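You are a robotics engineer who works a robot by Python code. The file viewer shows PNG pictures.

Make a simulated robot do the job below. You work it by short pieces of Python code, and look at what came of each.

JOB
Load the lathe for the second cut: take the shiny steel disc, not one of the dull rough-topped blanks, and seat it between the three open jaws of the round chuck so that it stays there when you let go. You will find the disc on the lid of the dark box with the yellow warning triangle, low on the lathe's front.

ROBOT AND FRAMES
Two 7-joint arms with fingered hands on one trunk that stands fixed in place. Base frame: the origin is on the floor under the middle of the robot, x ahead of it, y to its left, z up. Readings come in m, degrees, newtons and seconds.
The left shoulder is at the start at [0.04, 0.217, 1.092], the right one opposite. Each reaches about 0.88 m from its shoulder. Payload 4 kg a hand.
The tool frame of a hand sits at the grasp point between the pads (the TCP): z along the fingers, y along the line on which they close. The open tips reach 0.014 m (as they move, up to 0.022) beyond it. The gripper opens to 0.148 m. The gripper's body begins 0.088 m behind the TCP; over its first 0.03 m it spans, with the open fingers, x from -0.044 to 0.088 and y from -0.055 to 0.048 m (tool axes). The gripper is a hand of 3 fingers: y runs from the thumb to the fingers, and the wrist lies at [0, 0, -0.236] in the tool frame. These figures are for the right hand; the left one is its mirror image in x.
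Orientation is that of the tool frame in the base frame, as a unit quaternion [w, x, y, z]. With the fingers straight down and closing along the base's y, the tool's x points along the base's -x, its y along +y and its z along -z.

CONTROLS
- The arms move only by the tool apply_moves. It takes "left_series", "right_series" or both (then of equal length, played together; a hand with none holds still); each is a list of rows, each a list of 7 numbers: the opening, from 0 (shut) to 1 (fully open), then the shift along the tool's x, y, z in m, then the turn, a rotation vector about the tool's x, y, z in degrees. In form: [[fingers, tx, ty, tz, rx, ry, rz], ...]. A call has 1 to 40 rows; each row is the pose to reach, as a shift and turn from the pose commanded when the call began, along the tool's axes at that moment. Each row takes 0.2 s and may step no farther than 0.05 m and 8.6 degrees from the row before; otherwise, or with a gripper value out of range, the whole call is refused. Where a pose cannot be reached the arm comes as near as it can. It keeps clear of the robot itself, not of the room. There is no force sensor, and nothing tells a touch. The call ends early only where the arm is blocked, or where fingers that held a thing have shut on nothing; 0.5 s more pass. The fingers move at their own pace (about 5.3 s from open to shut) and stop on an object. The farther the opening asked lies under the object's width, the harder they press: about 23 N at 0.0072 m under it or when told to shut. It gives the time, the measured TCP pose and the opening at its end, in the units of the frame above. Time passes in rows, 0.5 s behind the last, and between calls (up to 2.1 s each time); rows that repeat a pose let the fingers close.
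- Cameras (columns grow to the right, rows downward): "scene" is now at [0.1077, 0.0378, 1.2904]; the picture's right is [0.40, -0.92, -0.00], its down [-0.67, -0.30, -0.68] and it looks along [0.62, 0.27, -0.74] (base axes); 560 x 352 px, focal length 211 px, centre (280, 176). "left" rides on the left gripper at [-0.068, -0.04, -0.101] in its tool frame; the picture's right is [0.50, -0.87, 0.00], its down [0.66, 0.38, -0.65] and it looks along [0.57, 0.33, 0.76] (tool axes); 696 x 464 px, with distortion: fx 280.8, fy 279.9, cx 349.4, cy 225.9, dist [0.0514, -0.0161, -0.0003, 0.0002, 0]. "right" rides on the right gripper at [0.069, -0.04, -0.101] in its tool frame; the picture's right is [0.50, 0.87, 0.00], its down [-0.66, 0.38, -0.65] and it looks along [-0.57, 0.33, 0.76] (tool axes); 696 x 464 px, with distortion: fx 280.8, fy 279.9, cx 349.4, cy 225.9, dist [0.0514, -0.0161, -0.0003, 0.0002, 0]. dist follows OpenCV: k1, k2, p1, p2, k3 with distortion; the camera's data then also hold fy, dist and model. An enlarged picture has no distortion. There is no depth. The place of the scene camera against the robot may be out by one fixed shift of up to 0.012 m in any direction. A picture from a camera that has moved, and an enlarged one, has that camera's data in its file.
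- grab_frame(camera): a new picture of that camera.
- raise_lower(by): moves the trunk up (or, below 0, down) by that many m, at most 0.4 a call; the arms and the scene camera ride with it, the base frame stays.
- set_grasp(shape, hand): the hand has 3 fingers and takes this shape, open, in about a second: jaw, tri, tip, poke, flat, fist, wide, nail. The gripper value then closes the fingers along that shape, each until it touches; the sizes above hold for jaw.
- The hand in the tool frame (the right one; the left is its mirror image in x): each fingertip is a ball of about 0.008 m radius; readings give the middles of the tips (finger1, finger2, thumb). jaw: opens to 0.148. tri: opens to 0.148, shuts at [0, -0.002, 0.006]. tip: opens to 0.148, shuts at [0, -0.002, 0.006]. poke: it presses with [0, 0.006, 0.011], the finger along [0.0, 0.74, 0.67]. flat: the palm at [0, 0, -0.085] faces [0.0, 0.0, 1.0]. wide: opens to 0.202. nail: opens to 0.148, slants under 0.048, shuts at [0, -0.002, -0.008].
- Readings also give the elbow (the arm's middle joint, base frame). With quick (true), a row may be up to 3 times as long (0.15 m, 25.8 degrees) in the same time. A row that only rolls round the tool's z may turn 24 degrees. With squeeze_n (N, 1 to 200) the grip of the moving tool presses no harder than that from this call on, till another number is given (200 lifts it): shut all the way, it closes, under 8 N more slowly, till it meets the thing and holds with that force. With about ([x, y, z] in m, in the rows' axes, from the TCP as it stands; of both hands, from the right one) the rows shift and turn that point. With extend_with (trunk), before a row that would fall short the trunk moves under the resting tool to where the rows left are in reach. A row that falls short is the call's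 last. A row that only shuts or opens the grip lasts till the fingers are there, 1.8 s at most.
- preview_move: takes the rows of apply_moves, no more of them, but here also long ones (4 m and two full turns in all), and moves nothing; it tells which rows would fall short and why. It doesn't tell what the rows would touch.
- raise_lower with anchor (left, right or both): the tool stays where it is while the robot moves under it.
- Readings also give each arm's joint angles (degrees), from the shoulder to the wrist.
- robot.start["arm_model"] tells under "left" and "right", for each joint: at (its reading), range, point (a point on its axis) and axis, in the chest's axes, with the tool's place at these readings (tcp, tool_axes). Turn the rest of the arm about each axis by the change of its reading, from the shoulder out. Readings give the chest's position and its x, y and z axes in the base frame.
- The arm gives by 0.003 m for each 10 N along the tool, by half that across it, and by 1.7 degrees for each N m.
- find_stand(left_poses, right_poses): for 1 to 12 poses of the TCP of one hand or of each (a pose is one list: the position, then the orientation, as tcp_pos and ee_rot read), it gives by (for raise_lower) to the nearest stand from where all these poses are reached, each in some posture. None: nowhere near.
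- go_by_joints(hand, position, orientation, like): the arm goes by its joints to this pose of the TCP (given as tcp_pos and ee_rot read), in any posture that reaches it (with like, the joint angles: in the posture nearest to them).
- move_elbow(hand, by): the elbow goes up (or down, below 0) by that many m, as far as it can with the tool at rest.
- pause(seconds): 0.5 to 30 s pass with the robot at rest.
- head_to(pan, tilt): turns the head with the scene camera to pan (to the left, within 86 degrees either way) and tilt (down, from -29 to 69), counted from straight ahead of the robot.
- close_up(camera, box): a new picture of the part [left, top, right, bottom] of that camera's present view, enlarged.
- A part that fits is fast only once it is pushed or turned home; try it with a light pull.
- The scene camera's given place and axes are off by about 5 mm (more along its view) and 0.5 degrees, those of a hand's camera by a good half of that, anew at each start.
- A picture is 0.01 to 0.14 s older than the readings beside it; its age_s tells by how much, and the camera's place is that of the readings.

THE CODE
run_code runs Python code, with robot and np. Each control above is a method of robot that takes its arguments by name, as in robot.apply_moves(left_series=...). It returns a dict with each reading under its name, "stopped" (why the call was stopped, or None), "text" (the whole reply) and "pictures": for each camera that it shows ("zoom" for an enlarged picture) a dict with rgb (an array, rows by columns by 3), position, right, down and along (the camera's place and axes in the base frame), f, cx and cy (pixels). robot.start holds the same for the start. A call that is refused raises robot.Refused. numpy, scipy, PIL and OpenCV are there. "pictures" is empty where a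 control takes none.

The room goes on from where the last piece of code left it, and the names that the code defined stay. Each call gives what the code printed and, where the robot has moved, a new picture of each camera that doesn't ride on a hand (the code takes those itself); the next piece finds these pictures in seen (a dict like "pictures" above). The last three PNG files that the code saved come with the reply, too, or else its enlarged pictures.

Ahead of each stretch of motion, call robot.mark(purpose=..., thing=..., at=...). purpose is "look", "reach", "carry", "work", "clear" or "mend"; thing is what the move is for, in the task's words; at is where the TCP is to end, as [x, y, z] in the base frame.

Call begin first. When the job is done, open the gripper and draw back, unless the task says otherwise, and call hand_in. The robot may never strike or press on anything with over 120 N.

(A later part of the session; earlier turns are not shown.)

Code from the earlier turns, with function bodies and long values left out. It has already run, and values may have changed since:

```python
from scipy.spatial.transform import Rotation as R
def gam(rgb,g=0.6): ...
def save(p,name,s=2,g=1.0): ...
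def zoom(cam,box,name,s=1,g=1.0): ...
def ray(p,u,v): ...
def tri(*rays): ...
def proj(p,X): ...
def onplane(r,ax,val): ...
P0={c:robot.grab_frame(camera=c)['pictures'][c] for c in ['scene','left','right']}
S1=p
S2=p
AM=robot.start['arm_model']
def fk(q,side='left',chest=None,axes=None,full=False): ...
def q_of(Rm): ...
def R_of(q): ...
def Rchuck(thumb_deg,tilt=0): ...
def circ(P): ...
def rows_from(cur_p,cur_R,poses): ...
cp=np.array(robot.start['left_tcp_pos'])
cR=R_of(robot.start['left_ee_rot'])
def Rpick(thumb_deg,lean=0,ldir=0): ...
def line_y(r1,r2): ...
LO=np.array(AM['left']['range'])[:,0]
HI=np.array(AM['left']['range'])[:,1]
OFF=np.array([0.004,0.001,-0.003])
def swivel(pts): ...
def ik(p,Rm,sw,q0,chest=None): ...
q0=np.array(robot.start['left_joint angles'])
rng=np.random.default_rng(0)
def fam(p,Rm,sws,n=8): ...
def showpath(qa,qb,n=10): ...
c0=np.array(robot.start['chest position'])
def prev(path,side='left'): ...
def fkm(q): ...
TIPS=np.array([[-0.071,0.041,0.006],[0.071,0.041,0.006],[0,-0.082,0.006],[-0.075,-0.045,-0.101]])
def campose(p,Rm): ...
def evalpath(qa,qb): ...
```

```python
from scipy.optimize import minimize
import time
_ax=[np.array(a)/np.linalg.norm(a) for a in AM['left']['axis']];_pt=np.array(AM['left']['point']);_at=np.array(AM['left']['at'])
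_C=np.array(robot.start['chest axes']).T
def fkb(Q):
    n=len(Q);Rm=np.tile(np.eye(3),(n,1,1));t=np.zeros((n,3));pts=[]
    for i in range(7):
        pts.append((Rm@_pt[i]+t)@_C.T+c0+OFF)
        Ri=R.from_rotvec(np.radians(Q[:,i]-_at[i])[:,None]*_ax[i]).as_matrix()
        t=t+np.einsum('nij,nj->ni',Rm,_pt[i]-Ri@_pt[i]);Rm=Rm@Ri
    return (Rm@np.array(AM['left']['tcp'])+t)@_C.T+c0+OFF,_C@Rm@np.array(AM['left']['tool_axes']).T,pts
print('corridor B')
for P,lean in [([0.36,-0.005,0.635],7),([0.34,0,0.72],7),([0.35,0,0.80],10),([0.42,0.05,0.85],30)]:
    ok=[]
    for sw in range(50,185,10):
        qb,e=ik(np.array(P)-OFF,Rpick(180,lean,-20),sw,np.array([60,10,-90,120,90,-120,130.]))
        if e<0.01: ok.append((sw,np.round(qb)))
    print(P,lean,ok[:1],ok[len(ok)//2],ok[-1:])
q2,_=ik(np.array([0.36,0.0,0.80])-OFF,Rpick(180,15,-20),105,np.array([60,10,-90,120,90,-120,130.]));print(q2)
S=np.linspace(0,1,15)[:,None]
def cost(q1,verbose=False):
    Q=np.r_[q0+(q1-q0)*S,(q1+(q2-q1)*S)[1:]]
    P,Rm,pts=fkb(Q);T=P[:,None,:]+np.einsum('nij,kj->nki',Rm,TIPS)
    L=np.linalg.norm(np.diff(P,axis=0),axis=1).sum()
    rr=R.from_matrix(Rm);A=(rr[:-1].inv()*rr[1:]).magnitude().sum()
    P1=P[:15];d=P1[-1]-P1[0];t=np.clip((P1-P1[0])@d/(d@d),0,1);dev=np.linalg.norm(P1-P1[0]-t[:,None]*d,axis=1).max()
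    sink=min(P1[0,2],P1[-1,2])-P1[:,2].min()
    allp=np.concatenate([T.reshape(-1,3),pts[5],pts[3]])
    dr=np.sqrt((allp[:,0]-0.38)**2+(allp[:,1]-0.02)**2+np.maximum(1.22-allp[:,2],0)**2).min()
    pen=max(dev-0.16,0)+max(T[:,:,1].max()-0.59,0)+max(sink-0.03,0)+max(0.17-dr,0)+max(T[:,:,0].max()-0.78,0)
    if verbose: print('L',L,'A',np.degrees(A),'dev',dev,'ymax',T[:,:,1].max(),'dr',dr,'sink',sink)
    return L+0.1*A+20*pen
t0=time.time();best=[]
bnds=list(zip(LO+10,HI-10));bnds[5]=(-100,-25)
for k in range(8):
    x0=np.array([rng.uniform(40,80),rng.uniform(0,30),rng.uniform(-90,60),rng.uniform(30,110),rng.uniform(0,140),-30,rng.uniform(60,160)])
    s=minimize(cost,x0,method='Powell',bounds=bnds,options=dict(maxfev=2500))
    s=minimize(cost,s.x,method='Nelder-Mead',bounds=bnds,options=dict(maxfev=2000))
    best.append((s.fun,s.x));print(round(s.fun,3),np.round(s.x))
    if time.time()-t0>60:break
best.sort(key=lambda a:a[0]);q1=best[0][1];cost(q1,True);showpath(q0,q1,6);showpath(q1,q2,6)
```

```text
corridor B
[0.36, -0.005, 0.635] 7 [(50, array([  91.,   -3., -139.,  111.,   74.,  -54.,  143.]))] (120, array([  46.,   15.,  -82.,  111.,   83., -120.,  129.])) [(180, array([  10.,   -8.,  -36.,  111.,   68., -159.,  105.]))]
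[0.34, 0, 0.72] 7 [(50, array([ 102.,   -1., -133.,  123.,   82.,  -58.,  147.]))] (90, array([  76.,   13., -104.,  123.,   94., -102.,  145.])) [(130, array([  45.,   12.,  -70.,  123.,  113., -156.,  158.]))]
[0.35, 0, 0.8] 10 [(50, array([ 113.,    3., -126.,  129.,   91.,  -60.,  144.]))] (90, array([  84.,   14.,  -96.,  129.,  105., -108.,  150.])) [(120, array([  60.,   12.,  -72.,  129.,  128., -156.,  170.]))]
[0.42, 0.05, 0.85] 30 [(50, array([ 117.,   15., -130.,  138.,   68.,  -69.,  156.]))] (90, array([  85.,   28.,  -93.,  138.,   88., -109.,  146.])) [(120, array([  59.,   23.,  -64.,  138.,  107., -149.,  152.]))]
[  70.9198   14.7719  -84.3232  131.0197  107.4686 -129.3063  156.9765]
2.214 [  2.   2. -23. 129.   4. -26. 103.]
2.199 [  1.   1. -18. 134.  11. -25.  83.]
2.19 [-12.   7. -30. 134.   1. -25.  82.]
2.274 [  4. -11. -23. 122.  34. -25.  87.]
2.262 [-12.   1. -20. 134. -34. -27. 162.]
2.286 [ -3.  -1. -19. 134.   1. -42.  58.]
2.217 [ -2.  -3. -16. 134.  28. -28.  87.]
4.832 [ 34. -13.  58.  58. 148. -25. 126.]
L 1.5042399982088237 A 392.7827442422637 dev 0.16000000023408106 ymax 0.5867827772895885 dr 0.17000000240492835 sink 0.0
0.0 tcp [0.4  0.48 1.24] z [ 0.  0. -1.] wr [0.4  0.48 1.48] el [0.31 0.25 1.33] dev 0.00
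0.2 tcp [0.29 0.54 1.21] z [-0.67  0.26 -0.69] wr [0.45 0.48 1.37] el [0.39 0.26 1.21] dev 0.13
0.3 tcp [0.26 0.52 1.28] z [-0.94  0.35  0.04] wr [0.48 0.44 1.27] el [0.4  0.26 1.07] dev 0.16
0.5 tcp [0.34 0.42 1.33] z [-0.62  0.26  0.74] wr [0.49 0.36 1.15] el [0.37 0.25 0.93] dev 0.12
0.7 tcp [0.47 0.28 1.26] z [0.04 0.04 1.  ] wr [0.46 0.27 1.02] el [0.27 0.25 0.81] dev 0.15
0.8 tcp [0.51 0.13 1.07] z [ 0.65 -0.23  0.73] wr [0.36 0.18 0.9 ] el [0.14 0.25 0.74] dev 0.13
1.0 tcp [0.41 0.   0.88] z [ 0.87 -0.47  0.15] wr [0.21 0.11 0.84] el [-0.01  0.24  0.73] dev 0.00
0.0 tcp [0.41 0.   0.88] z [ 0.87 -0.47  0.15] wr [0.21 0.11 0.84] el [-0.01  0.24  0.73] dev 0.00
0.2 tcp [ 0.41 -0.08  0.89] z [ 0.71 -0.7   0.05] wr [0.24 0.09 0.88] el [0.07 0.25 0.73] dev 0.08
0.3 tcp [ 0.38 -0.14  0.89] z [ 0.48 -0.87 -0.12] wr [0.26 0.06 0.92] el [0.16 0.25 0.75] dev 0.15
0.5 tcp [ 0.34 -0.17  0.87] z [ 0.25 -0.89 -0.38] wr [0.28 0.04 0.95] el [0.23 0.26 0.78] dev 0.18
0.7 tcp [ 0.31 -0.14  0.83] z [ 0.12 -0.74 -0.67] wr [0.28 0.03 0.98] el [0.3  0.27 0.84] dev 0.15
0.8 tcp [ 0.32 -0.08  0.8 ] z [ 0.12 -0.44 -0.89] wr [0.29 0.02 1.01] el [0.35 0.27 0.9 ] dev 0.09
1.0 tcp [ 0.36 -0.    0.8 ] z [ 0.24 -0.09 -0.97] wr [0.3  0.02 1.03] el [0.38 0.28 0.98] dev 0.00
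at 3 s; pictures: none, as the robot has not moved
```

```python
def devf(P1):
    d=P1[-1]-P1[0];t=np.clip((P1-P1[0])@d/(d@d),0,1);return np.linalg.norm(P1-P1[0]-t[:,None]*d,axis=1).max()
Pg=np.array([0.35,0.0,0.78]);Rg=Rpick(180,10,-20)
def cost2(x,verbose=False):
    q1=x[:7];q2=x[7:]
    Q=np.r_[q0+(q1-q0)*S,(q1+(q2-q1)*S)[1:]]
    P,Rm,pts=fkb(Q);T=P[:,None,:]+np.einsum('nij,kj->nki',Rm,TIPS)
    L=np.linalg.norm(np.diff(P,axis=0),axis=1).sum()+np.linalg.norm(P[-1]-Pg)
    rr=R.from_matrix(np.r_[Rm,Rg[None]]);A=(rr[:-1].inv()*rr[1:]).magnitude().sum()
    dev=max(devf(P[:15]),devf(P[14:]))
    sink=max(min(P[0,2],P[14,2])-P[:15,2].min(),min(P[14,2],P[-1,2])-P[14:,2].min())
    allp=np.concatenate([T.reshape(-1,3),pts[5],pts[3]])
    dr=np.sqrt((allp[:,0]-0.38)**2+(allp[:,1]-0.02)**2+np.maximum(1.22-allp[:,2],0)**2).min()
    sw=swivel([p[-1] for p in pts])%360
    E=np.concatenate([pts[3],pts[5],(pts[3]+pts[5])/2]);ds=np.sqrt(np.maximum(0.41-E[:,0],0)**2+np.maximum(E[:,2]-0.745,0)**2).min()
    pen=max(dev-0.15,0)+max(T[:,:,1].max()-0.58,0)+max(sink-0.03,0)+max(0.18-dr,0)+max(T[:,:,0].max()-0.85,0)+max(0.82-T[:,:,2].min(),0)+max(0.15-ds,0)+0.002*max(abs(sw-100)-15,0)
    if verbose: print('L',L,'A',np.degrees(A),'dev',dev,'ymax',T[:,:,1].max(),'dr',dr,'sink',sink,'sw',sw,'ds',ds)
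    return L+0.15*A+20*pen
t0=time.time();best=[]
bnds=list(zip(LO+10,HI-10))*2;bnds[12]=(-140,-30)
for k in range(12):
    x0=np.array([rng.uniform(50,80),rng.uniform(0,30),rng.uniform(-90,80),rng.uniform(40,110),rng.uniform(60,150),rng.uniform(-10,60),rng.uniform(60,160),70,25,-85,120,80,-100,140])
    s=minimize(cost2,x0,method='L-BFGS-B',bounds=bnds,options=dict(maxfun=2500,eps=1e-2))
    s=minimize(cost2,s.x,method='Nelder-Mead',bounds=bnds,options=dict(maxfev=4000,adaptive=True))
    best.append((s.fun,s.x));print(round(s.fun,3),np.round(s.x))
    if time.time()-t0>80:break
best.sort(key=lambda a:a[0]);x=best[0][1];cost2(x,True);showpath(q0,x[:7],6);showpath(x[:7],x[7:],6)
```

```text
1.938 [ 65.   7. -15.  29. -17. 148.  80.   1.  69.  -7. 133.  15. -30. 122.]
3.97 [ 99. -13.   9. 132. 154.  93. 160.  93. -12. -52. 120. 141. -41. 162.]
2.035 [ 68. -12.  -2.  89.  33. 110. 119.   8.  61. -20. 134. 113. -30.  81.]
1.827 [ 59.  -1.  35.  56. -67. 154.  74. -23.  82.   6. 134. -38. -30. 153.]
1.946 [ 72. -13.  -2.  40. -32. 152.  80.  14.  51. -35. 134.  37. -31.  92.]
1.95 [ 58.   1.  18.  48. -62. 143.  91.  21.  46. -53. 134. -25. -42. 125.]
1.98 [ 69. -13. -22.  32. -14. 150.  83.  22.  50. -40. 134.  43. -30.  97.]
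1.855 [ 52.  10.  26.  54. -72. 154.  59. -13.  85.  -2. 133. -28. -30. 135.]
3.227 [ 90. -12.  62.  52. 154.  -3.   8.  34.  50. -35.  88. 153. -45.  27.]
1.965 [ 59.  -1. -21.  55.   0. 137.  84.  21.  49. -41. 131.  54. -31.  77.]
1.911 [ 67.  -5.  11.  45. -33. 142.  93.   5.  52. -25. 134.  30. -31.  97.]
1.932 [ 64.  -8.  -6.  47. -28. 147.  77.  18.  51. -37. 132.  44. -30.  85.]
L 0.90202492470408 A 353.37748659501574 dev 0.07320000289797612 ymax 0.5422911077329522 dr 0.22913237781766282 sink 0.0 sw 85.05468743568063 ds 0.15100071841707227
0.0 tcp [0.4  0.48 1.24] z [ 0.  0. -1.] wr [0.4  0.48 1.48] el [0.31 0.25 1.33] dev 0.00
0.2 tcp [0.38 0.49 1.21] z [-0.35  0.13 -0.93] wr [0.46 0.46 1.42] el [0.36 0.25 1.27] dev 0.05
0.3 tcp [0.36 0.5  1.19] z [-0.66  0.22 -0.71] wr [0.52 0.45 1.36] el [0.39 0.25 1.21] dev 0.07
0.5 tcp [0.36 0.49 1.19] z [-0.88  0.26 -0.4 ] wr [0.56 0.43 1.28] el [0.4  0.24 1.14] dev 0.07
0.7 tcp [0.37 0.46 1.18] z [-0.97  0.25 -0.03] wr [0.6  0.4  1.19] el [0.41 0.24 1.07] dev 0.05
0.8 tcp [0.4  0.42 1.17] z [-0.93  0.18  0.33] wr [0.61 0.38 1.09] el [0.39 0.23 1.  ] dev 0.03
1.0 tcp [0.43 0.37 1.13] z [-0.78  0.07  0.63] wr [0.61 0.35 0.99] el [0.37 0.23 0.93] dev 0.00
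0.0 tcp [0.43 0.37 1.13] z [-0.78  0.07  0.63] wr [0.61 0.35 0.99] el [0.37 0.23 0.93] dev 0.00
0.2 tcp [0.44 0.37 1.15] z [-0.39 -0.4   0.83] wr [0.53 0.46 0.95] el [0.31 0.31 0.86] dev 0.02
0.3 tcp [0.47 0.38 1.14] z [ 0.12 -0.63  0.77] wr [0.45 0.53 0.96] el [0.23 0.39 0.84] dev 0.04
0.5 tcp [0.51 0.39 1.12] z [ 0.52 -0.64  0.56] wr [0.38 0.54 0.98] el [0.15 0.46 0.85] dev 0.07
0.7 tcp [0.52 0.39 1.09] z [ 0.77 -0.54  0.35] wr [0.34 0.51 1.  ] el [0.09 0.52 0.89] dev 0.07
0.8 tcp [0.52 0.37 1.05] z [ 0.88 -0.43  0.2 ] wr [0.31 0.47 1.01] el [0.05 0.56 0.96] dev 0.05
1.0 tcp [0.49 0.33 1.02] z [ 0.93 -0.34  0.1 ] wr [0.27 0.41 0.99] el [0.05 0.58 1.04] dev 0.00
at 3 s; pictures: none, as the robot has not moved
```

```python
Wg=Pg-0.236*Rg[:,2];Eg=np.array([0.38,0.28,0.98])
def plen(P): return np.linalg.norm(np.diff(P,axis=0),axis=1).sum()
def cost3(x,verbose=False):
    q1=x[:7];q2=x[7:]
    Q=np.r_[q0+(q1-q0)*S,(q1+(q2-q1)*S)[1:]]
    P,Rm,pts=fkb(Q);T=P[:,None,:]+np.einsum('nij,kj->nki',Rm,TIPS)
    L=plen(np.r_[P,Pg[None]]);LW=plen(np.r_[pts[5],Wg[None]]);LE=plen(np.r_[pts[3],Eg[None]])
    rr=R.from_matrix(np.r_[Rm,Rg[None]]);A=(rr[:-1].inv()*rr[1:]).magnitude().sum()
    dev=max(devf(P[:15]),devf(P[14:]))
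    sink=max(min(P[0,2],P[14,2])-P[:15,2].min(),min(P[14,2],P[-1,2])-P[14:,2].min())
    allp=np.concatenate([T.reshape(-1,3),pts[5],pts[3]])
    dr=np.sqrt((allp[:,0]-0.38)**2+(allp[:,1]-0.02)**2+np.maximum(1.22-allp[:,2],0)**2).min()
    sw=swivel([p[-1] for p in pts])%360
    E=np.concatenate([pts[3],pts[5],(pts[3]+pts[5])/2]);ds=np.sqrt(np.maximum(0.41-E[:,0],0)**2+np.maximum(E[:,2]-0.745,0)**2).min()
    pens=np.array([dev-0.16,T[:,:,1].max()-0.57,sink-0.03,0.18-dr,T[:,:,0].max()-0.82,0.82-T[:,:,2].min(),0.15-ds,0.002*(abs(sw-100)-15),0.2*(-0.15-Rm[:,0,2].min()),0.2*(Rm[:,2,2].max()-0.15)])
    pen=(np.maximum(pens,0)**2).sum()
    if verbose: print('L',L,LW,LE,'A',np.degrees(A),'dev',dev,'ymax',T[:,:,1].max(),'dr',dr,'sink',sink,'sw',sw,'ds',ds,pens)
    return L+0.7*LW+0.3*LE+0.2*A+1500*pen
t0=time.time();best=[]
for k in range(20):
    j3=rng.uniform(-20,90)
    x0=np.array([rng.uniform(50,80),rng.uniform(-10,10),j3,rng.uniform(30,70),min(130-j3,150),rng.uniform(0,60),rng.uniform(60,160),65,25,-85,80,rng.uniform(30,100),-50,140])
    s=minimize(cost3,x0,method='L-BFGS-B',bounds=bnds,options=dict(maxfun=5000,eps=1e-3))
    best.append((s.fun,s.x));print(round(s.fun,3),np.round(s.x))
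    if time.time()-t0>80:break
best.sort(key=lambda a:a[0]);x=best[0][1];cost3(x,True);showpath(q0,x[:7],6);showpath(x[:7],x[7:],6)
# interior geometry from the two head pictures and the right camera
print('step corner',tri(ray(S2,342/2.4,380/2.4),ray(P0['right'],860/2,597/2),ray(S1,484/2.4,648/2.4)))
print('slide corner',tri(ray(S2,766/2.4,286/2.4),ray(S1,922/2.4,612/2.4)))
print('bed arc end',tri(ray(S2,505/2.4,477/2.4),ray(P0['right'],742/2,425/2)))
```

```text
10.242 [ 46. -13. -15.  59. 107.  48. 123.  50.  47. -42.  73.  18. -47. 124.]
3.922 [ 54.   7. -45.  71.  98. 118. 134.  58.  19. -67.  71. 154. -30.  78.]
3.922 [ 53.   7. -44.  71.  98. 117. 132.  58.  19. -67.  70. 154. -30.  76.]
3.934 [ 55.   6. -39.  76. 107. 115. 145.  58.  19. -67.  69. 154. -30. 120.]
4.361 [ 32.   2. -34. 111. 103. 121. 114.  60.  23. -61.  59. 154. -30. 157.]
3.922 [ 54.   7. -45.  72.  98. 117. 132.  58.  19. -67.  70. 154. -30.  79.]
3.996 [ 70.  12. -30.  47.  91. 132. 151.  35.  50. -34.  79. 154. -30. 162.]
3.922 [ 54.   7. -44.  71.  98. 118. 132.  58.  19. -67.  71. 154. -30.  78.]
3.923 [ 55.   7. -42.  73. 103. 118. 140.  58.  20. -67.  71. 154. -30.  85.]
5.869 [ 55. -12.  15.  57. 104.  76. 139.  36.  51. -24.  67. 118. -30. 143.]
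3.924 [ 55.   7. -42.  74. 105. 118. 142.  58.  20. -67.  71. 154. -30.  93.]
3.922 [ 54.   7. -45.  71.  98. 118. 135.  58.  19. -67.  71. 154. -30.  81.]
8.105 [ 48. -13. -25.  55. 102.  59. 121.  77. -13. -78.  35.  39. -44. 133.]
4.003 [ 71.  13. -28.  53. 101. 137. 155.  35.  50. -33.  79. 154. -30. 162.]
3.922 [ 54.   7. -44.  72.  98. 118. 135.  58.  19. -67.  70. 154. -30.  82.]
3.922 [ 54.   7. -43.  73. 100. 119. 136.  58.  20. -67.  71. 154. -30.  82.]
10.614 [ 47. -13. -22.  56. 108.  49. 140.  58.  37. -52.  81.  14. -77. 135.]
11.065 [ 45. -13. -10.  59. 112.  42. 137.  59.  25. -57.  67.  19. -33. 138.]
3.923 [ 55.   8. -43.  73. 101. 121. 137.  57.  21. -66.  72. 154. -30.  86.]
9.194 [ 50. -13. -37.  52. 102.  65. 133.  67.  18. -60.  74.  58. -68. 117.]
L 1.4308773925079226 1.1075384376400739 0.625270163778148 A 436.8077333494645 dev 0.13720677490878289 ymax 0.5705224443800812 dr 0.2360601835663021 sink 0.0 sw 115.14041955791846 ds 0.1497883500853716 [-0.0228  0.0005 -0.03   -0.0561  0.0002 -0.0067  0.0002  0.0003 -0.0074
  0.0014]
0.0 tcp [0.4  0.48 1.24] z [ 0.  0. -1.] wr [0.4  0.48 1.48] el [0.31 0.25 1.33] dev 0.00
0.2 tcp [0.42 0.51 1.23] z [-0.05  0.26 -0.96] wr [0.43 0.45 1.46] el [0.36 0.26 1.27] dev 0.04
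0.3 tcp [0.45 0.53 1.23] z [-0.11  0.55 -0.83] wr [0.47 0.4  1.43] el [0.39 0.25 1.21] dev 0.07
0.5 tcp [0.51 0.52 1.23] z [-0.09  0.81 -0.58] wr [0.53 0.33 1.37] el [0.4  0.25 1.13] dev 0.10
0.7 tcp [0.59 0.46 1.2 ] z [ 0.05  0.95 -0.31] wr [0.58 0.24 1.27] el [0.4  0.25 1.05] dev 0.12
0.8 tcp [0.67 0.38 1.1 ] z [ 0.31  0.94 -0.13] wr [0.6  0.15 1.13] el [0.39 0.24 0.97] dev 0.10
1.0 tcp [0.71 0.27 0.92] z [ 0.6   0.79 -0.15] wr [0.57 0.08 0.96] el [0.35 0.24 0.89] dev 0.00
0.0 tcp [0.71 0.27 0.92] z [ 0.6   0.79 -0.15] wr [0.57 0.08 0.96] el [0.35 0.24 0.89] dev 0.00
0.2 tcp [0.76 0.22 0.96] z [0.81 0.59 0.03] wr [0.57 0.08 0.95] el [0.35 0.25 0.9 ] dev 0.07
0.3 tcp [0.79 0.16 0.97] z [0.95 0.27 0.14] wr [0.56 0.09 0.94] el [0.35 0.26 0.9 ] dev 0.12
0.5 tcp [0.8  0.07 0.97] z [ 0.98 -0.1   0.16] wr [0.56 0.1  0.93] el [0.35 0.28 0.9 ] dev 0.14
0.7 tcp [ 0.77 -0.    0.95] z [ 0.88 -0.47  0.12] wr [0.56 0.11 0.92] el [0.35 0.29 0.91] dev 0.12
0.8 tcp [ 0.71 -0.06  0.92] z [ 0.64 -0.77  0.05] wr [0.56 0.12 0.91] el [0.35 0.3  0.91] dev 0.07
1.0 tcp [ 0.63 -0.09  0.89] z [ 0.32 -0.95 -0.02] wr [0.56 0.13 0.9 ] el [0.35 0.31 0.92] dev 0.00
step corner (array([0.8254, 0.5621, 0.8038]), [0.004079934002466045, 0.0028897717253871568, 0.0032822732759804547])
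slide corner (array([ 0.9578, -0.165 ,  0.9098]), [0.0023014585338063465, 0.002301458533806426])
bed arc end (array([0.7113, 0.2829, 0.6814]), [0.0002910358159423441, 0.0002910358159424114])
at 3 s; pictures: none, as the robot has not moved
```

```python
Ps,Rs,ptss=fkb(q0[None])
def cost4(x,verbose=False):
    q1=x[:7];q2=x[7:]
    Q=q1+(q2-q1)*S
    P,Rm,pts=fkb(Q);T=P[:,None,:]+np.einsum('nij,kj->nki',Rm,TIPS)
    L=plen(np.r_[Ps,P,Pg[None]]);LW=plen(np.r_[ptss[5],pts[5],Wg[None]]);LE=plen(np.r_[ptss[3],pts[3],Eg[None]])
    rr=R.from_matrix(np.r_[Rs,Rm,Rg[None]]);A=(rr[:-1].inv()*rr[1:]).magnitude().sum()
    dev=devf(P);sink=min(P[0,2],P[14,2])-P[:,2].min()
    allp=np.concatenate([T.reshape(-1,3),pts[5],pts[3]])
    dr=np.sqrt((allp[:,0]-0.38)**2+(allp[:,1]-0.02)**2+np.maximum(1.22-allp[:,2],0)**2).min()
    sw=swivel([p[-1] for p in pts])%360;sw1=swivel([p[0] for p in pts])%360
    E=np.concatenate([pts[3],pts[5],(pts[3]+pts[5])/2]);ds=np.sqrt(np.maximum(0.41-E[:,0],0)**2+np.maximum(E[:,2]-0.745,0)**2).min()
    roll=lambda q:q[2]+q[4]+q[6]+2*np.degrees(np.arctan(0.5*np.tan(np.radians(q[5]/2))))
    pens=np.array([dev-0.12,T[:,:,1].max()-0.55,sink-0.03,0.18-dr,T[:,:,0].max()-0.84,0.85-T[:,:,2].min(),0.15-ds,0.002*(abs(sw-100)-15),0.002*(abs(sw1-260)-15),0.2*(Rm[:,2,2].max()-0.15),0.002*(abs(roll(q1)-250)-60),0.002*(abs(roll(q2)-150)-60),0.002*(30-q1[5])])
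    pen=(np.maximum(pens,0)**2).sum()
    if verbose: print('L',L,LW,LE,'A',np.degrees(A),'dev',dev,'ymax',T[:,:,1].max(),'dr',dr,'sink',sink,'sw',sw1,sw,'ds',ds,pens)
    return L+0.7*LW+0.3*LE+0.2*A+1500*pen
t0=time.time();best=[]
b4=list(zip(LO+6,HI-6))*2;b4[12]=(-140,-35)
for k in range(10):
    x0=np.array([70,-10,60,55,70,40,100,62,25,-85,70,60,-45,160.])+rng.normal(0,10,14)
    s=minimize(cost4,x0,method='L-BFGS-B',bounds=b4,options=dict(maxfun=6000,eps=1e-3))
    best.append((s.fun,s.x));print(round(s.fun,3),np.round(s.x))
    if time.time()-t0>80:break
best.sort(key=lambda a:a[0]);x=best[0][1];cost4(x,True);showpath(x[:7],x[7:],6)
print(prev([(1,)+fkm(x[:7])]))
print(proj(campose(*fkm(x[:7])),[[0.663,0.64,1.06]]))
```

```text
22.183 [ 16. -17.  45. 114.  36.  11. 102.  81. -12. -61.  49.  40. -94. 166.]
11.867 [ 88.   7.  59.  12.  42.  32. 108.  80.  32. -60.  21.  87. -35. 166.]
7.044 [105.   5.  97.  11. -28.  31. 162. 107.  36. -76.  11. 148. -97. 134.]
4.686 [ 62. -17.  63.  49. -18.  28. 166.  38.  52. -27.  65. 158. -75. 117.]
5.511 [ 61. -16.  63.  52. -16.  24. 129.  47.  41. -39.  86.  18. -98. 166.]
11.533 [103.   7.  62.  11.  63.  27. 105.  78.  31. -55.  38.  50. -70. 147.]
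5.56 [  61.  -17.   62.   54.  -21.   24.  165.   49.   44.  -37.   93.   40.
 -120.  166.]
7.877 [105.   7.  94.  11. -31.  22. 166. 103.  32. -76.  19. 112. -70. 129.]
11.637 [ 53. -17.  48.  59.  36.  20.  94.  82. -17. -64.  29.  20. -67. 166.]
5.357 [  61.  -17.   61.   51.   -6.   25.  121.   42.   44.  -34.   96.   27.
 -111.  166.]
L 1.3623100901001934 1.591739507032636 1.1096850603501789 A 427.1045607630047 dev 0.1136026791602718 ymax 0.5528235321993504 dr 0.3108484332589676 sink 0.0 sw 243.50493809164885 119.68465880342221 ds 0.14754698949793466 [-0.0064  0.0028 -0.03   -0.1308  0.0056  0.0026  0.0025  0.0094  0.003
  0.0096 -0.0701 -0.0063  0.0041]
0.0 tcp [0.78 0.4  0.94] z [0.69 0.69 0.2 ] wr [0.62 0.24 0.9 ] el [0.36 0.14 0.94] dev 0.00
0.2 tcp [0.79 0.48 0.96] z [0.76 0.63 0.18] wr [0.61 0.33 0.92] el [0.36 0.2  0.91] dev 0.08
0.3 tcp [0.8  0.51 0.99] z [0.88 0.43 0.2 ] wr [0.59 0.4  0.94] el [0.35 0.27 0.9 ] dev 0.11
0.5 tcp [0.8  0.48 1.  ] z [0.98 0.12 0.19] wr [0.57 0.45 0.96] el [0.32 0.33 0.89] dev 0.10
0.7 tcp [0.77 0.42 0.98] z [ 0.96 -0.26  0.1 ] wr [0.55 0.48 0.96] el [0.29 0.39 0.89] dev 0.04
0.8 tcp [0.71 0.37 0.94] z [ 0.79 -0.61 -0.04] wr [0.52 0.51 0.95] el [0.25 0.45 0.9 ] dev 0.02
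1.0 tcp [0.61 0.34 0.89] z [ 0.52 -0.85 -0.12] wr [0.48 0.54 0.92] el [0.21 0.49 0.92] dev 0.00
left hand would fall short: row 1 (row 1: joint 6, 7 at its end (1 is at the shoulder); short by 0.272 m and 99.0 degrees; another posture of the arm reaches the last pose; with extend_with the robot looks for a place from which the rows are in reach)
[[1084.7327 -988.013 ]]
at 3 s; pictures: scene
```

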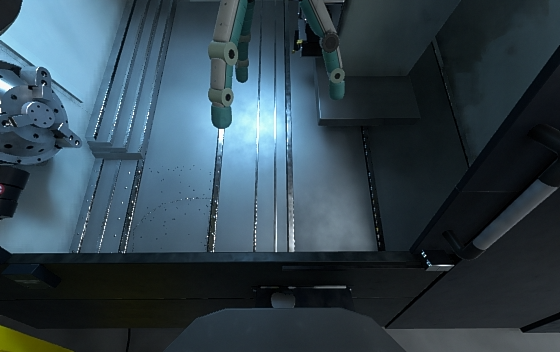

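```python
def bestmargin(P,Rm,chest=None):
    out=[];q=np.array([40,10,-56,120,148,143,80.])
    for sw in range(125,185,5):
        qb,e=ik(np.array(P)-OFF,Rm,sw,np.r_[q[:4],148,143,q[6]],chest=chest)
        if e<0.01: out.append((sw,qb));q=qb
    if not out: return None
    m=[np.minimum(qq-LO,HI-qq).min() for _,qq in out];i=int(np.argmax(m))
    return out[0][0],out[-1][0],round(m[i],1),np.round(out[i][1])
t0=time.time()
for z in [0.72,0.79]:
  for y in [0,-0.06]:
    for lean in [15,25,35]:
        for ld in [-80,-55,-30]:
            Rm=Rpick(60,lean,ld);P=np.array([0.36,y,z])
            if time.time()-t0<100: print(z,y,lean,ld,'wr',np.round(P-0.236*Rm[:,2],2),bestmargin(P,Rm))
```

```text
0.72 0 15 -80 wr [0.35 0.06 0.95] (145, 150, np.float64(7.1), array([ 30.,  10., -46., 122., 154., 157.,  61.]))
0.72 0 15 -55 wr [0.32 0.05 0.95] (140, 150, np.float64(11.4), array([ 32.,  12., -53., 125., 152., 153.,  69.]))
0.72 0 15 -30 wr [0.31 0.03 0.95] (130, 140, np.float64(10.3), array([ 39.,  13., -65., 126., 154., 150.,  81.]))
0.72 0 25 -80 wr [0.34 0.1  0.93] (160, 170, np.float64(9.4), array([ 18.,   5., -31., 125., 150., 155.,  47.]))
0.72 0 25 -55 wr [0.3  0.08 0.93] (145, 180, np.float64(13.1), array([ 18.,   8., -40., 131., 147., 146.,  58.]))
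0.72 0 25 -30 wr [0.27 0.05 0.93] (125, 180, np.float64(11.6), array([ 35.,  17., -67., 132., 151., 139.,  89.]))
0.72 0 35 -80 wr [0.34 0.13 0.91] (175, 180, np.float64(12.0), array([  9.,  -3., -16., 126., 151., 152.,  33.]))
0.72 0 35 -55 wr [0.28 0.11 0.91] (160, 180, np.float64(9.7), array([  5.,   2., -27., 134., 152., 132.,  51.]))
0.72 0 35 -30 wr [0.24 0.07 0.91] (125, 180, np.float64(7.6), array([ 39.,  22., -79., 136., 152., 122., 108.]))
0.72 -0.06 15 -80 wr [0.35 0.   0.95] (150, 155, np.float64(7.0), array([ 33.,   3., -53., 115., 157., 150.,  71.]))
0.72 -0.06 15 -55 wr [ 0.32 -0.01  0.95] (140, 155, np.float64(9.9), array([ 36.,   5., -60., 118., 154., 148.,  77.]))
0.72 -0.06 15 -30 wr [ 0.31 -0.03  0.95] (130, 145, np.float64(10.6), array([ 39.,   4., -67., 118., 147., 153.,  78.]))
0.72 -0.06 25 -80 wr [0.34 0.04 0.93] (160, 175, np.float64(11.7), array([ 19.,  -3., -36., 120., 145., 152.,  50.]))
0.72 -0.06 25 -55 wr [0.3  0.02 0.93] (145, 180, np.float64(18.6), array([ 19.,   0., -45., 125., 140., 145.,  59.]))
0.72 -0.06 25 -30 wr [ 0.27 -0.01  0.93] (125, 180, np.float64(19.1), array([ 36.,   7., -70., 125., 145., 142.,  87.]))
0.72 -0.06 35 -80 wr [0.34 0.07 0.91] (175, 180, np.float64(9.4), array([ 11.,  -5., -26., 122., 155., 141.,  48.]))
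0.72 -0.06 35 -55 wr [0.28 0.05 0.91] (150, 180, np.float64(15.0), array([  9.,  -1., -38., 129., 148., 128.,  61.]))
0.72 -0.06 35 -30 wr [0.24 0.01 0.91] (125, 180, np.float64(14.7), array([ 40.,  12., -81., 129., 147., 127., 107.]))
0.79 0 15 -80 wr [0.35 0.06 1.02] (140, 140, np.float64(0.0), array([ 43.,  12., -51., 127., 164., 163.,  71.]))
0.79 0 15 -55 wr [0.32 0.05 1.02] (135, 135, np.float64(2.7), array([ 46.,  13., -57., 130., 161., 161.,  77.]))
0.79 0 15 -30 wr [0.31 0.03 1.02] (125, 125, np.float64(0.0), array([ 53.,  13., -68., 131., 164., 157.,  89.]))
0.79 0 25 -80 wr [0.34 0.1  1.  ] None
0.79 0 25 -55 wr [0.3  0.08 1.  ] (140, 145, np.float64(6.3), array([ 35.,  13., -48., 137., 153., 158.,  70.]))
0.79 0 25 -30 wr [0.27 0.05 1.  ] (125, 130, np.float64(5.9), array([ 50.,  16., -70., 138., 157., 151.,  94.]))
0.79 0 35 -80 wr [0.34 0.13 0.98] (165, 165, np.float64(3.6), array([ 22.,   6., -25., 133., 160., 158.,  51.]))
0.79 0 35 -55 wr [0.28 0.11 0.98] (150, 165, np.float64(2.7), array([ 23.,  11., -39., 141., 155., 145.,  68.]))
0.79 0 35 -30 wr [0.24 0.07 0.98] (125, 145, np.float64(0.4), array([ 46.,  18., -74., 144., 148., 144.,  97.]))
0.79 -0.06 15 -80 wr [0.35 0.   1.02] None
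0.79 -0.06 15 -55 wr [ 0.32 -0.01  1.02] (135, 135, np.float64(1.7), array([ 49.,   5., -62., 123., 162., 156.,  84.]))
0.79 -0.06 15 -30 wr [ 0.31 -0.03  1.02] (130, 130, np.float64(0.0), array([ 53.,   3., -69., 123., 153., 164.,  82.]))
0.79 -0.06 25 -80 wr [0.34 0.04 1.  ] (155, 155, np.float64(3.9), array([ 34.,   2., -44., 125., 155., 160.,  64.]))
0.79 -0.06 25 -55 wr [0.3  0.02 1.  ] (140, 150, np.float64(9.8), array([ 39.,   5., -56., 130., 152., 154.,  77.]))
0.79 -0.06 25 -30 wr [ 0.27 -0.01  1.  ] (125, 130, np.float64(7.4), array([ 53.,   6., -75., 130., 157., 150.,  98.]))
0.79 -0.06 35 -80 wr [0.34 0.07 0.98] (165, 170, np.float64(6.5), array([ 23.,  -2., -31., 128., 151., 158.,  52.]))
0.79 -0.06 35 -55 wr [0.28 0.05 0.98] (145, 175, np.float64(8.5), array([ 27.,   5., -49., 135., 151., 142.,  75.]))
0.79 -0.06 35 -30 wr [0.24 0.01 0.98] (125, 145, np.float64(8.2), array([ 50.,   9., -79., 136., 146., 145., 101.]))
at 3 s; pictures: none, as the robot has not moved
```

```python
qg,_=ik(np.array([0.36,-0.02,0.775])-OFF,Rpick(60,27,-48),145,np.array([39,5,-56,130,152,154,77.]));print(np.round(qg))
def cost5(q1,verbose=False):
    Q=np.r_[q0+(q1-q0)*S,(q1+(qg-q1)*S)[1:]]
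    P,Rm,pts=fkb(Q);T=P[:,None,:]+np.einsum('nij,kj->nki',Rm,TIPS)
    L=plen(P);LW=plen(pts[5]);LE=plen(pts[3])
    rr=R.from_matrix(Rm);A=(rr[:-1].inv()*rr[1:]).magnitude().sum()
    dev=devf(P[:15])
    allp=np.concatenate([T.reshape(-1,3),pts[5],pts[3]])
    dr=np.sqrt((allp[:,0]-0.38)**2+(allp[:,1]-0.02)**2+np.maximum(1.22-allp[:,2],0)**2).min()
    pens=np.array([dev-0.165,T[:,:,1].max()-0.59,0.18-dr,0.81-T[:15,:,2].min()])
    if verbose: print('L',L,LW,LE,'A',np.degrees(A),'dev',dev,'ymax',T[:,:,1].max(),'dr',dr,'sw',swivel([p[14] for p in pts]));i=np.unravel_index(T[:,:,1].argmax(),T.shape[:2]);print(T[i])
    return L+0.7*LW+0.3*LE+0.2*A+1500*(np.maximum(pens,0)**2).sum()+0.004*np.linalg.norm(q1-qg)
s=minimize(cost5,np.array([35,8,-40,130,130,150,60.]),method='L-BFGS-B',bounds=list(zip(LO+10,HI-10)),options=dict(eps=1e-3))
q1=s.x;print(np.round(q1));cost5(q1,True);showpath(q0,q1);showpath(q1,qg,4)
```

```text
[ 34.  11. -54. 136. 150. 151.  75.]
[ 34.   8. -27. 134. 130. 152.  72.]
L 0.9435922289054404 0.7095876616867615 0.606518086600492 A 228.21145523243368 dev 0.16535282393892634 ymax 0.58614878400015 dr 0.19301368080767842 sw 158.7230496881348
[0.4564 0.5861 1.1664]
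0.0 tcp [0.4  0.48 1.24] z [ 0.  0. -1.] wr [0.4  0.48 1.48] el [0.31 0.25 1.33] dev 0.00
0.1 tcp [0.42 0.49 1.2 ] z [ 0.07  0.04 -1.  ] wr [0.41 0.48 1.44] el [0.35 0.26 1.29] dev 0.04
0.2 tcp [0.44 0.51 1.18] z [ 0.15  0.15 -0.98] wr [0.41 0.48 1.41] el [0.37 0.26 1.24] dev 0.08
0.3 tcp [0.47 0.52 1.17] z [ 0.23  0.3  -0.93] wr [0.41 0.45 1.38] el [0.39 0.26 1.18] dev 0.11
0.4 tcp [0.49 0.52 1.16] z [ 0.32  0.45 -0.83] wr [0.42 0.42 1.36] el [0.4  0.26 1.13] dev 0.13
0.5 tcp [0.53 0.5  1.16] z [ 0.43  0.56 -0.71] wr [0.43 0.37 1.32] el [0.4  0.26 1.07] dev 0.14
0.6 tcp [0.56 0.46 1.14] z [ 0.56  0.58 -0.59] wr [0.43 0.32 1.28] el [0.39 0.26 1.01] dev 0.16
0.7 tcp [0.6  0.38 1.11] z [ 0.7   0.5  -0.51] wr [0.43 0.27 1.23] el [0.38 0.26 0.95] dev 0.17
0.8 tcp [0.61 0.29 1.05] z [ 0.8   0.32 -0.5 ] wr [0.42 0.21 1.16] el [0.35 0.26 0.9 ] dev 0.15
0.9 tcp [0.58 0.18 0.97] z [ 0.82  0.07 -0.57] wr [0.39 0.17 1.1 ] el [0.31 0.25 0.85] dev 0.10
1.0 tcp [0.5  0.08 0.88] z [ 0.69 -0.2  -0.69] wr [0.34 0.13 1.04] el [0.26 0.25 0.8 ] dev 0.00
0.0 tcp [0.5  0.08 0.88] z [ 0.69 -0.2  -0.69] wr [0.34 0.13 1.04] el [0.26 0.25 0.8 ] dev 0.00
0.2 tcp [0.48 0.05 0.86] z [ 0.62 -0.26 -0.74] wr [0.33 0.11 1.03] el [0.26 0.26 0.8 ] dev 0.01
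0.5 tcp [0.44 0.02 0.83] z [ 0.53 -0.31 -0.79] wr [0.32 0.09 1.02] el [0.26 0.26 0.8 ] dev 0.02
0.8 tcp [ 0.4  -0.01  0.81] z [ 0.42 -0.34 -0.84] wr [0.3  0.07 1.  ] el [0.26 0.26 0.8 ] dev 0.01
1.0 tcp [ 0.36 -0.02  0.78] z [ 0.3  -0.34 -0.89] wr [0.28 0.06 0.99] el [0.26 0.26 0.8 ] dev 0.00
at 3 s; pictures: none, as the robot has not moved
```

```python
p1,R1=fkm(q1)
robot.mark(purpose='reach',thing='shiny steel disc',at=[0.36,-0.005,0.635])
r=robot.go_by_joints(hand='left',position=[float(v) for v in p1],orientation=q_of(R1),like=[float(v) for v in q1])
print(r['text']);print(p1,q_of(R1))
cp=np.array(r['left_tcp_pos']);cR=R_of(r['left_ee_rot'])
L1=robot.grab_frame(camera='left')['pictures']['left'];save(L1,'left.png',2,0.7)
R1p=robot.grab_frame(camera='right')['pictures']['right'];save(R1p,'right.png',2,0.7)
```

```text
clock: 12.1
left_tcp_pos: [0.5068, 0.0834, 0.8765]
left_ee_rot: [0.128, 0.92, 0.054, 0.366]
left_opening: 0.1478
left_shape: jaw
left_fingertips: [[-0.0712, 0.0417, 0.0066], [0.0711, 0.0406, 0.0057], [0.0005, -0.0821, 0.0061]]
left_joint angles: [117.5, 22.0, -136.6, 133.9, 49.5, -70.9, 73.9]
left_elbow: [0.3594, 0.3369, 1.2327]
right_tcp_pos: [0.3826, 0.0175, 1.2159]
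right_ee_rot: [-0.002, 0.0, 1.0, -0.001]
right_opening: 0.1479
right_shape: jaw
right_fingertips: [[0.072, 0.0413, 0.0057], [-0.0716, 0.0412, 0.0061], [-0.0005, -0.0813, 0.0063]]
right_joint angles: [136.3, 6.8, -88.8, 75.6, -95.9, 134.5, 115.8]
right_elbow: [0.2936, -0.2284, 1.3558]
trunk travel left (down, up): [-0.262, 0.243]
chest position: [0.0053, 0.0013, 1.0902]
chest axes: [[1.0, 0.0, -0.0042], [0.0, 1.0, -0.0006], [0.0042, 0.0006, 1.0]]
head pan, tilt: [0.1, 40.1]
[0.5079 0.084  0.8762] [0.12859270861878272, 0.9189564489883875, 0.053337346657194425, 0.3689689520871756]
at 12 s; pictures: scene, left.png, right.png
```

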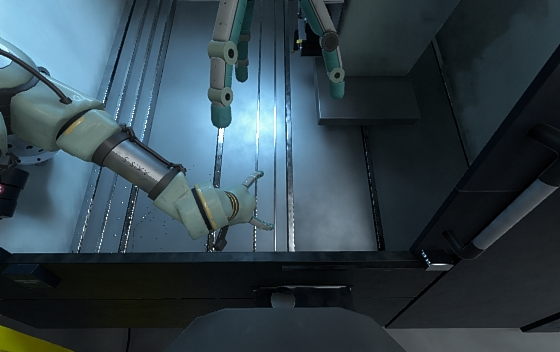

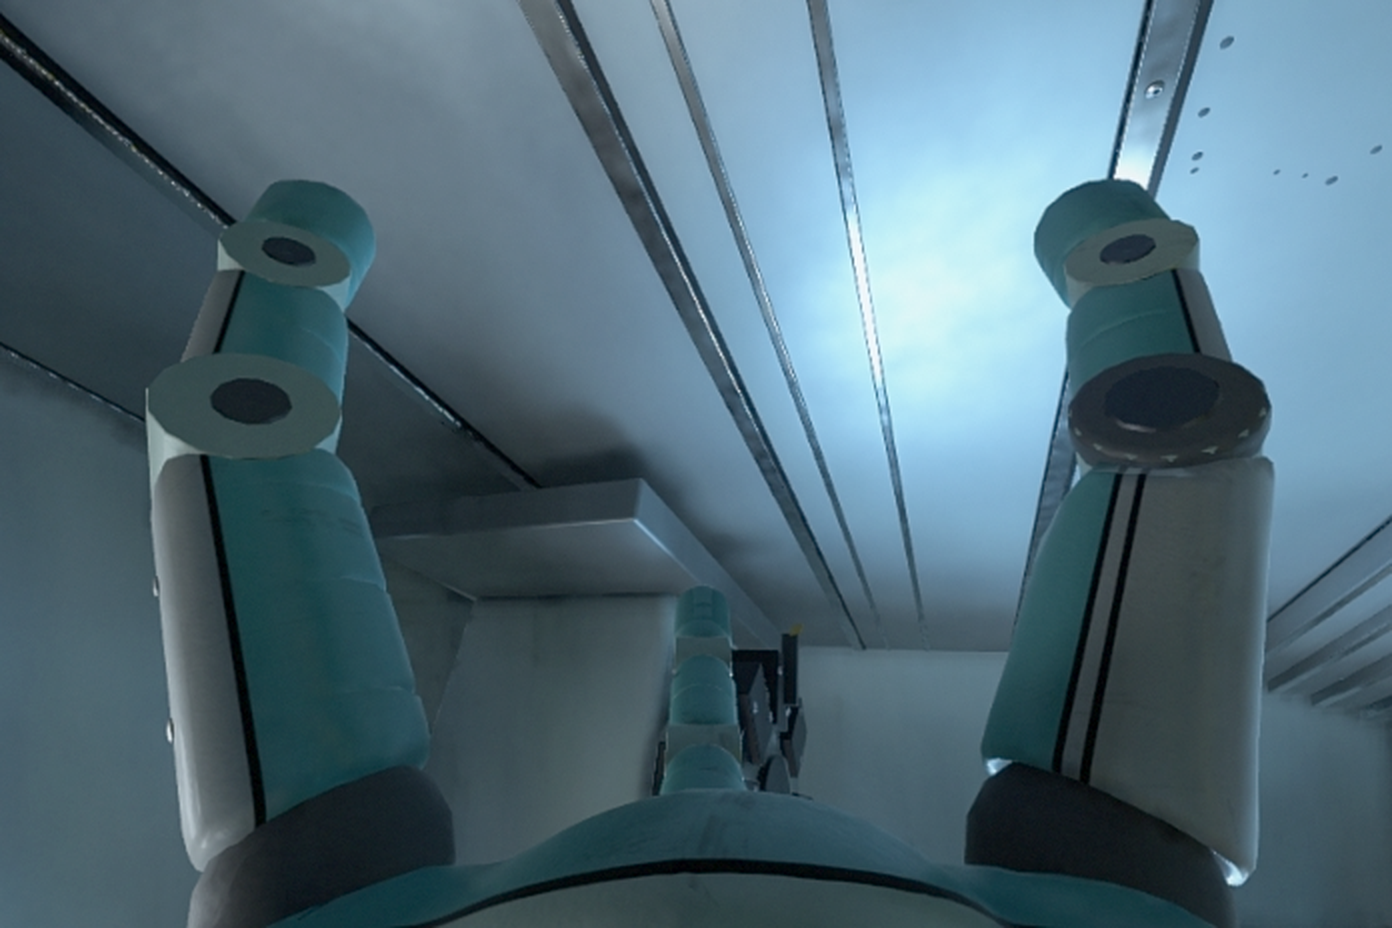

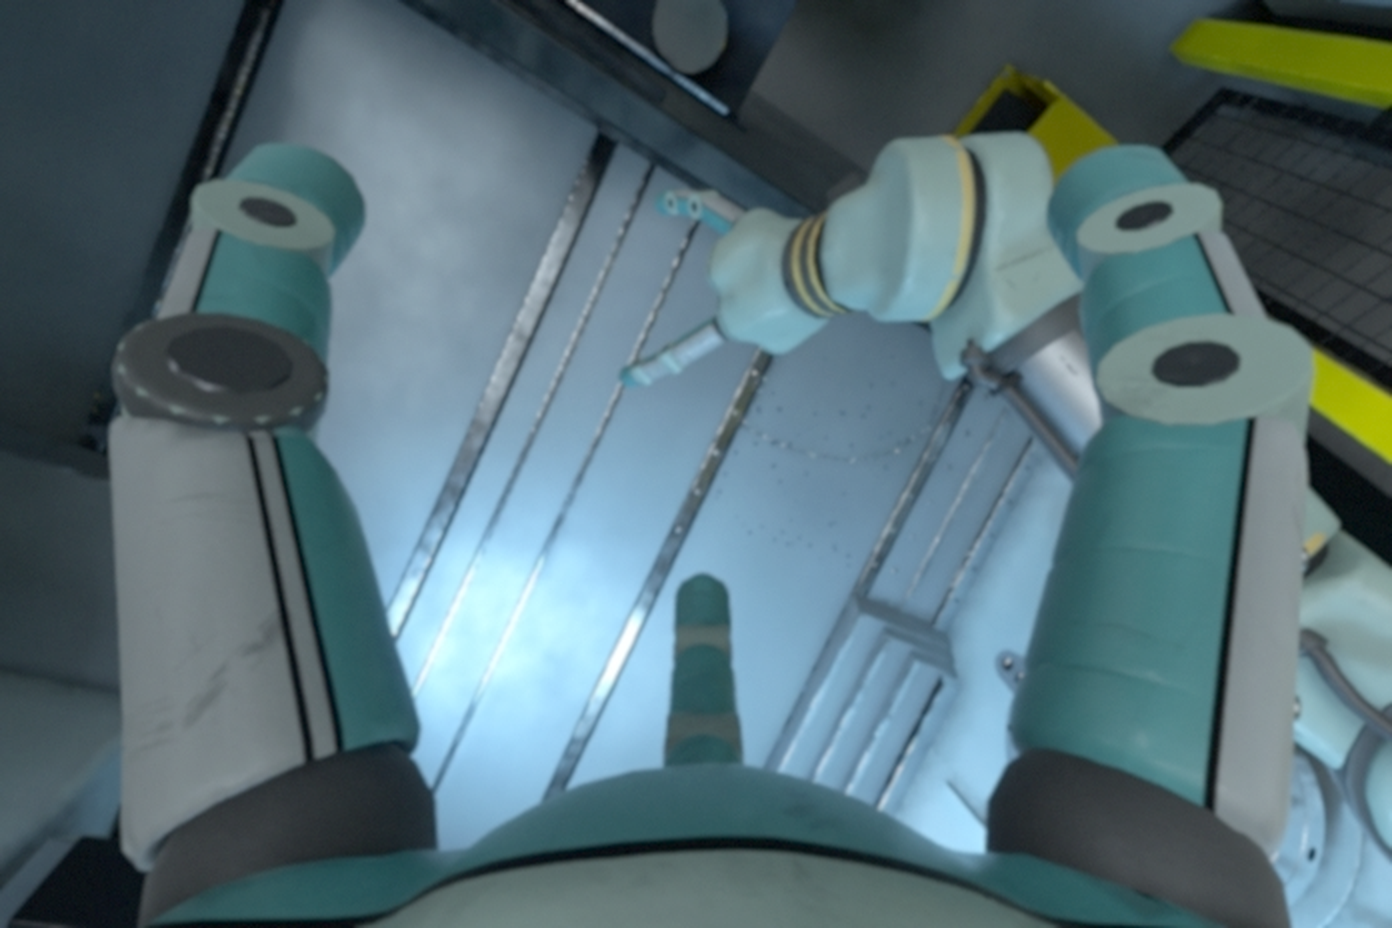

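```python
print(cR)
for th,tc in [(180,228),(60,108)]:
  for lean,ld in [(6,-30)]:
    Rp=Rpick(th,lean,ld)
    a=[(0.8,[0.40,0.03,0.83],Rpick((th+100)/2,25,-25)),(0.65,[0.345,0.0,0.76],Rpick(th,10,-30)),(0.65,[0.348,-0.002,0.69],Rp),(0.65,[0.36,-0.005,0.635],Rp)]
    print(th,prev(a))
    for x,tilt in [(0.655,6),(0.663,6),(0.655,3),(0.663,3),(0.655,0),(0.663,0)]:
        b=a+[(0.4,[0.345,0.0,0.76],Rp),(0.4,[0.39,0.07,0.84],Rpick(th,20,20)),(0.4,[0.58,0.33,0.95],Rpick(th,55,55)),(0.4,[x-0.01,0.54,1.05],Rchuck(tc,tilt+5)),(0.4,[x,0.59,1.055],Rchuck(tc,tilt)),(0.4,[x,0.618,1.055],Rchuck(tc,tilt))]
        print('  ',x,tilt,prev(b))
```

```text
[[ 0.7262  0.0057  0.6875]
 [ 0.1931 -0.9614 -0.1961]
 [ 0.6598  0.2751 -0.6992]]
180 every row is in reach
   0.655 6 every row is in reach
   0.663 6 every row is in reach
   0.655 3 every row is in reach
   0.663 3 every row is in reach
   0.655 0 every row is in reach
   0.663 0 every row is in reach
60 every row is in reach
   0.655 6 every row is in reach
   0.663 6 every row is in reach
   0.655 3 every row is in reach
   0.663 3 every row is in reach
   0.655 0 every row is in reach
   0.663 0 every row is in reach
at 12 s; pictures: scene
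```

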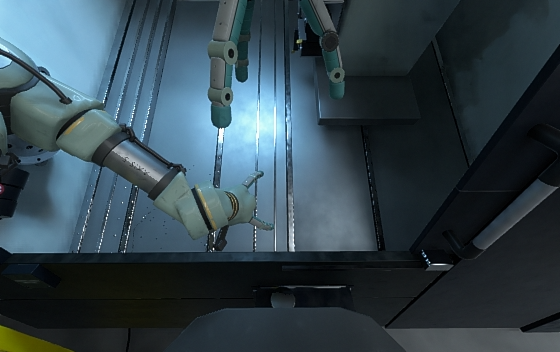

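```python
from scipy.interpolate import PchipInterpolator,CubicSpline
from scipy.spatial.transform import RotationSpline,Slerp
def smooth(way,dmax=0.035,amax=7.0,nmin=3):
    # way: list of (g,p,R), the first is the present command
    G=np.array([w[0] for w in way]);P=np.array([w[1] for w in way],float);RR=R.from_matrix([w[2] for w in way])
    seg=np.maximum(np.linalg.norm(np.diff(P,axis=0),axis=1)/dmax,np.degrees((RR[:-1].inv()*RR[1:]).magnitude())/amax)+1e-3
    t=np.r_[0,np.cumsum(seg)]
    fp=PchipInterpolator(t,P);fg=PchipInterpolator(t,G)
    ref=RR[len(RR)//2];fr=PchipInterpolator(t,(ref.inv()*RR).as_rotvec())
    for n in range(nmin,80):
        k=np.arange(n)+0.5;v=np.minimum(1,np.minimum(k,n-k)/2.5);s=np.r_[0,np.cumsum(v)]/v.sum()*t[-1]
        p=fp(s);rr=ref*R.from_rotvec(fr(s))
        if np.linalg.norm(np.diff(p,axis=0),axis=1).max()<=min(dmax*1.2,0.048) and np.degrees((rr[:-1].inv()*rr[1:]).magnitude()).max()<=min(amax*1.2,8.2): break
    return [(float(np.clip(fg(si),0,1)),p[i],rr[i].as_matrix()) for i,si in enumerate(s)][1:]
def handpts(g):
    r=0.008+0.074*g;out=[]
    for a in [30,150,270]:
        c,s=np.cos(np.radians(a)),np.sin(np.radians(a))
        out+=[([r*c,r*s,0.013],0.009),([r*c,r*s,-0.012],0.011),([(r+0.045)/2*c,(r+0.045)/2*s,-0.05],0.016)]
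    for a in range(0,360,20): out.append(([0.04*np.cos(np.radians(a)),0.04*np.sin(np.radians(a)),-0.096],0.008))
    out.append(([-0.07,-0.042,-0.112],0.025))
    return np.array([o[0] for o in out]),np.array([o[1] for o in out])
def sillclear(path):
    res=[]
    for g,p,Rm in path:
        H,rad=handpts(g);W=p+H@Rm.T
        def dbox(x0,x1,z1): return np.hypot(np.maximum(np.maximum(x0-W[:,0],W[:,0]-x1),0),np.maximum(W[:,2]-z1,0))
        dbar=np.hypot(np.maximum(0.402-W[:,0],0),np.maximum(np.abs(W[:,2]-0.708)-0.008,0))
        res.append((np.minimum(dbox(0.411,0.45,0.745),dbar)-rad).min())
    return np.round(res,3)
def go(path,**kw):
    global cp,cR,cg,last
    r=robot.apply_moves(left_series=rows_from(cp,cR,path),**kw)
    last=r
    if r['stopped'] is None: cg,cp,cR=path[-1][0],np.array(path[-1][1],float),path[-1][2]
    else: print('STOPPED',r['stopped']);print(r['text'])
    for k in ['clock','left_tcp_pos','left_ee_rot','left_opening','left_fingertips','left_joint angles','left_elbow','chest position']: print(k,r[k])
    print('cmd',cp,'rot err',np.degrees(R.from_matrix(R_of(r['left_ee_rot'])@cR.T).as_rotvec()))
    return r
cp,cR,cg=p1.copy(),R1.copy(),1.0
cR=R.from_matrix(cR).as_matrix()
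Rp=Rpick(180,5,-25)
path=smooth([(1,cp,cR),(0.85,[0.40,0.03,0.835],Rpick(145,22,-22)),(0.72,[0.342,0.0,0.765],Rpick(175,9,-25)),(0.65,[0.342,-0.003,0.69],Rp)])
print(len(path),sillclear(path),prev(path))
if sillclear(path).min()>0.012:
    robot.mark(purpose='reach',thing='shiny steel disc',at=[0.36,-0.005,0.635])
    r=go(path)
    L2=robot.grab_frame(camera='left')['pictures']['left'];save(L2,'left.png',2,0.7)
```

```text
17 [0.08  0.083 0.083 0.073 0.067 0.06  0.058 0.062 0.07  0.07  0.056 0.038
 0.027 0.025 0.02  0.022 0.022] every row is in reach
clock 16.1
left_tcp_pos [0.3407, -0.0041, 0.6898]
left_ee_rot [0.04, 0.707, 0.706, 0.014]
left_opening 0.0957
left_fingertips [[-0.048, 0.0282, 0.0054], [0.0479, 0.0281, 0.0062], [-0.0004, -0.056, 0.0062]]
left_joint angles [91.0, 4.4, -126.2, 118.5, 84.9, -69.0, 141.0]
left_elbow [0.4028, 0.2177, 1.0796]
chest position [0.0053, 0.0017, 1.0914]
cmd [ 0.342 -0.003  0.69 ] rot err [ 0.0091  0.1533 -0.0836]
at 16 s; pictures: scene, left.png
```

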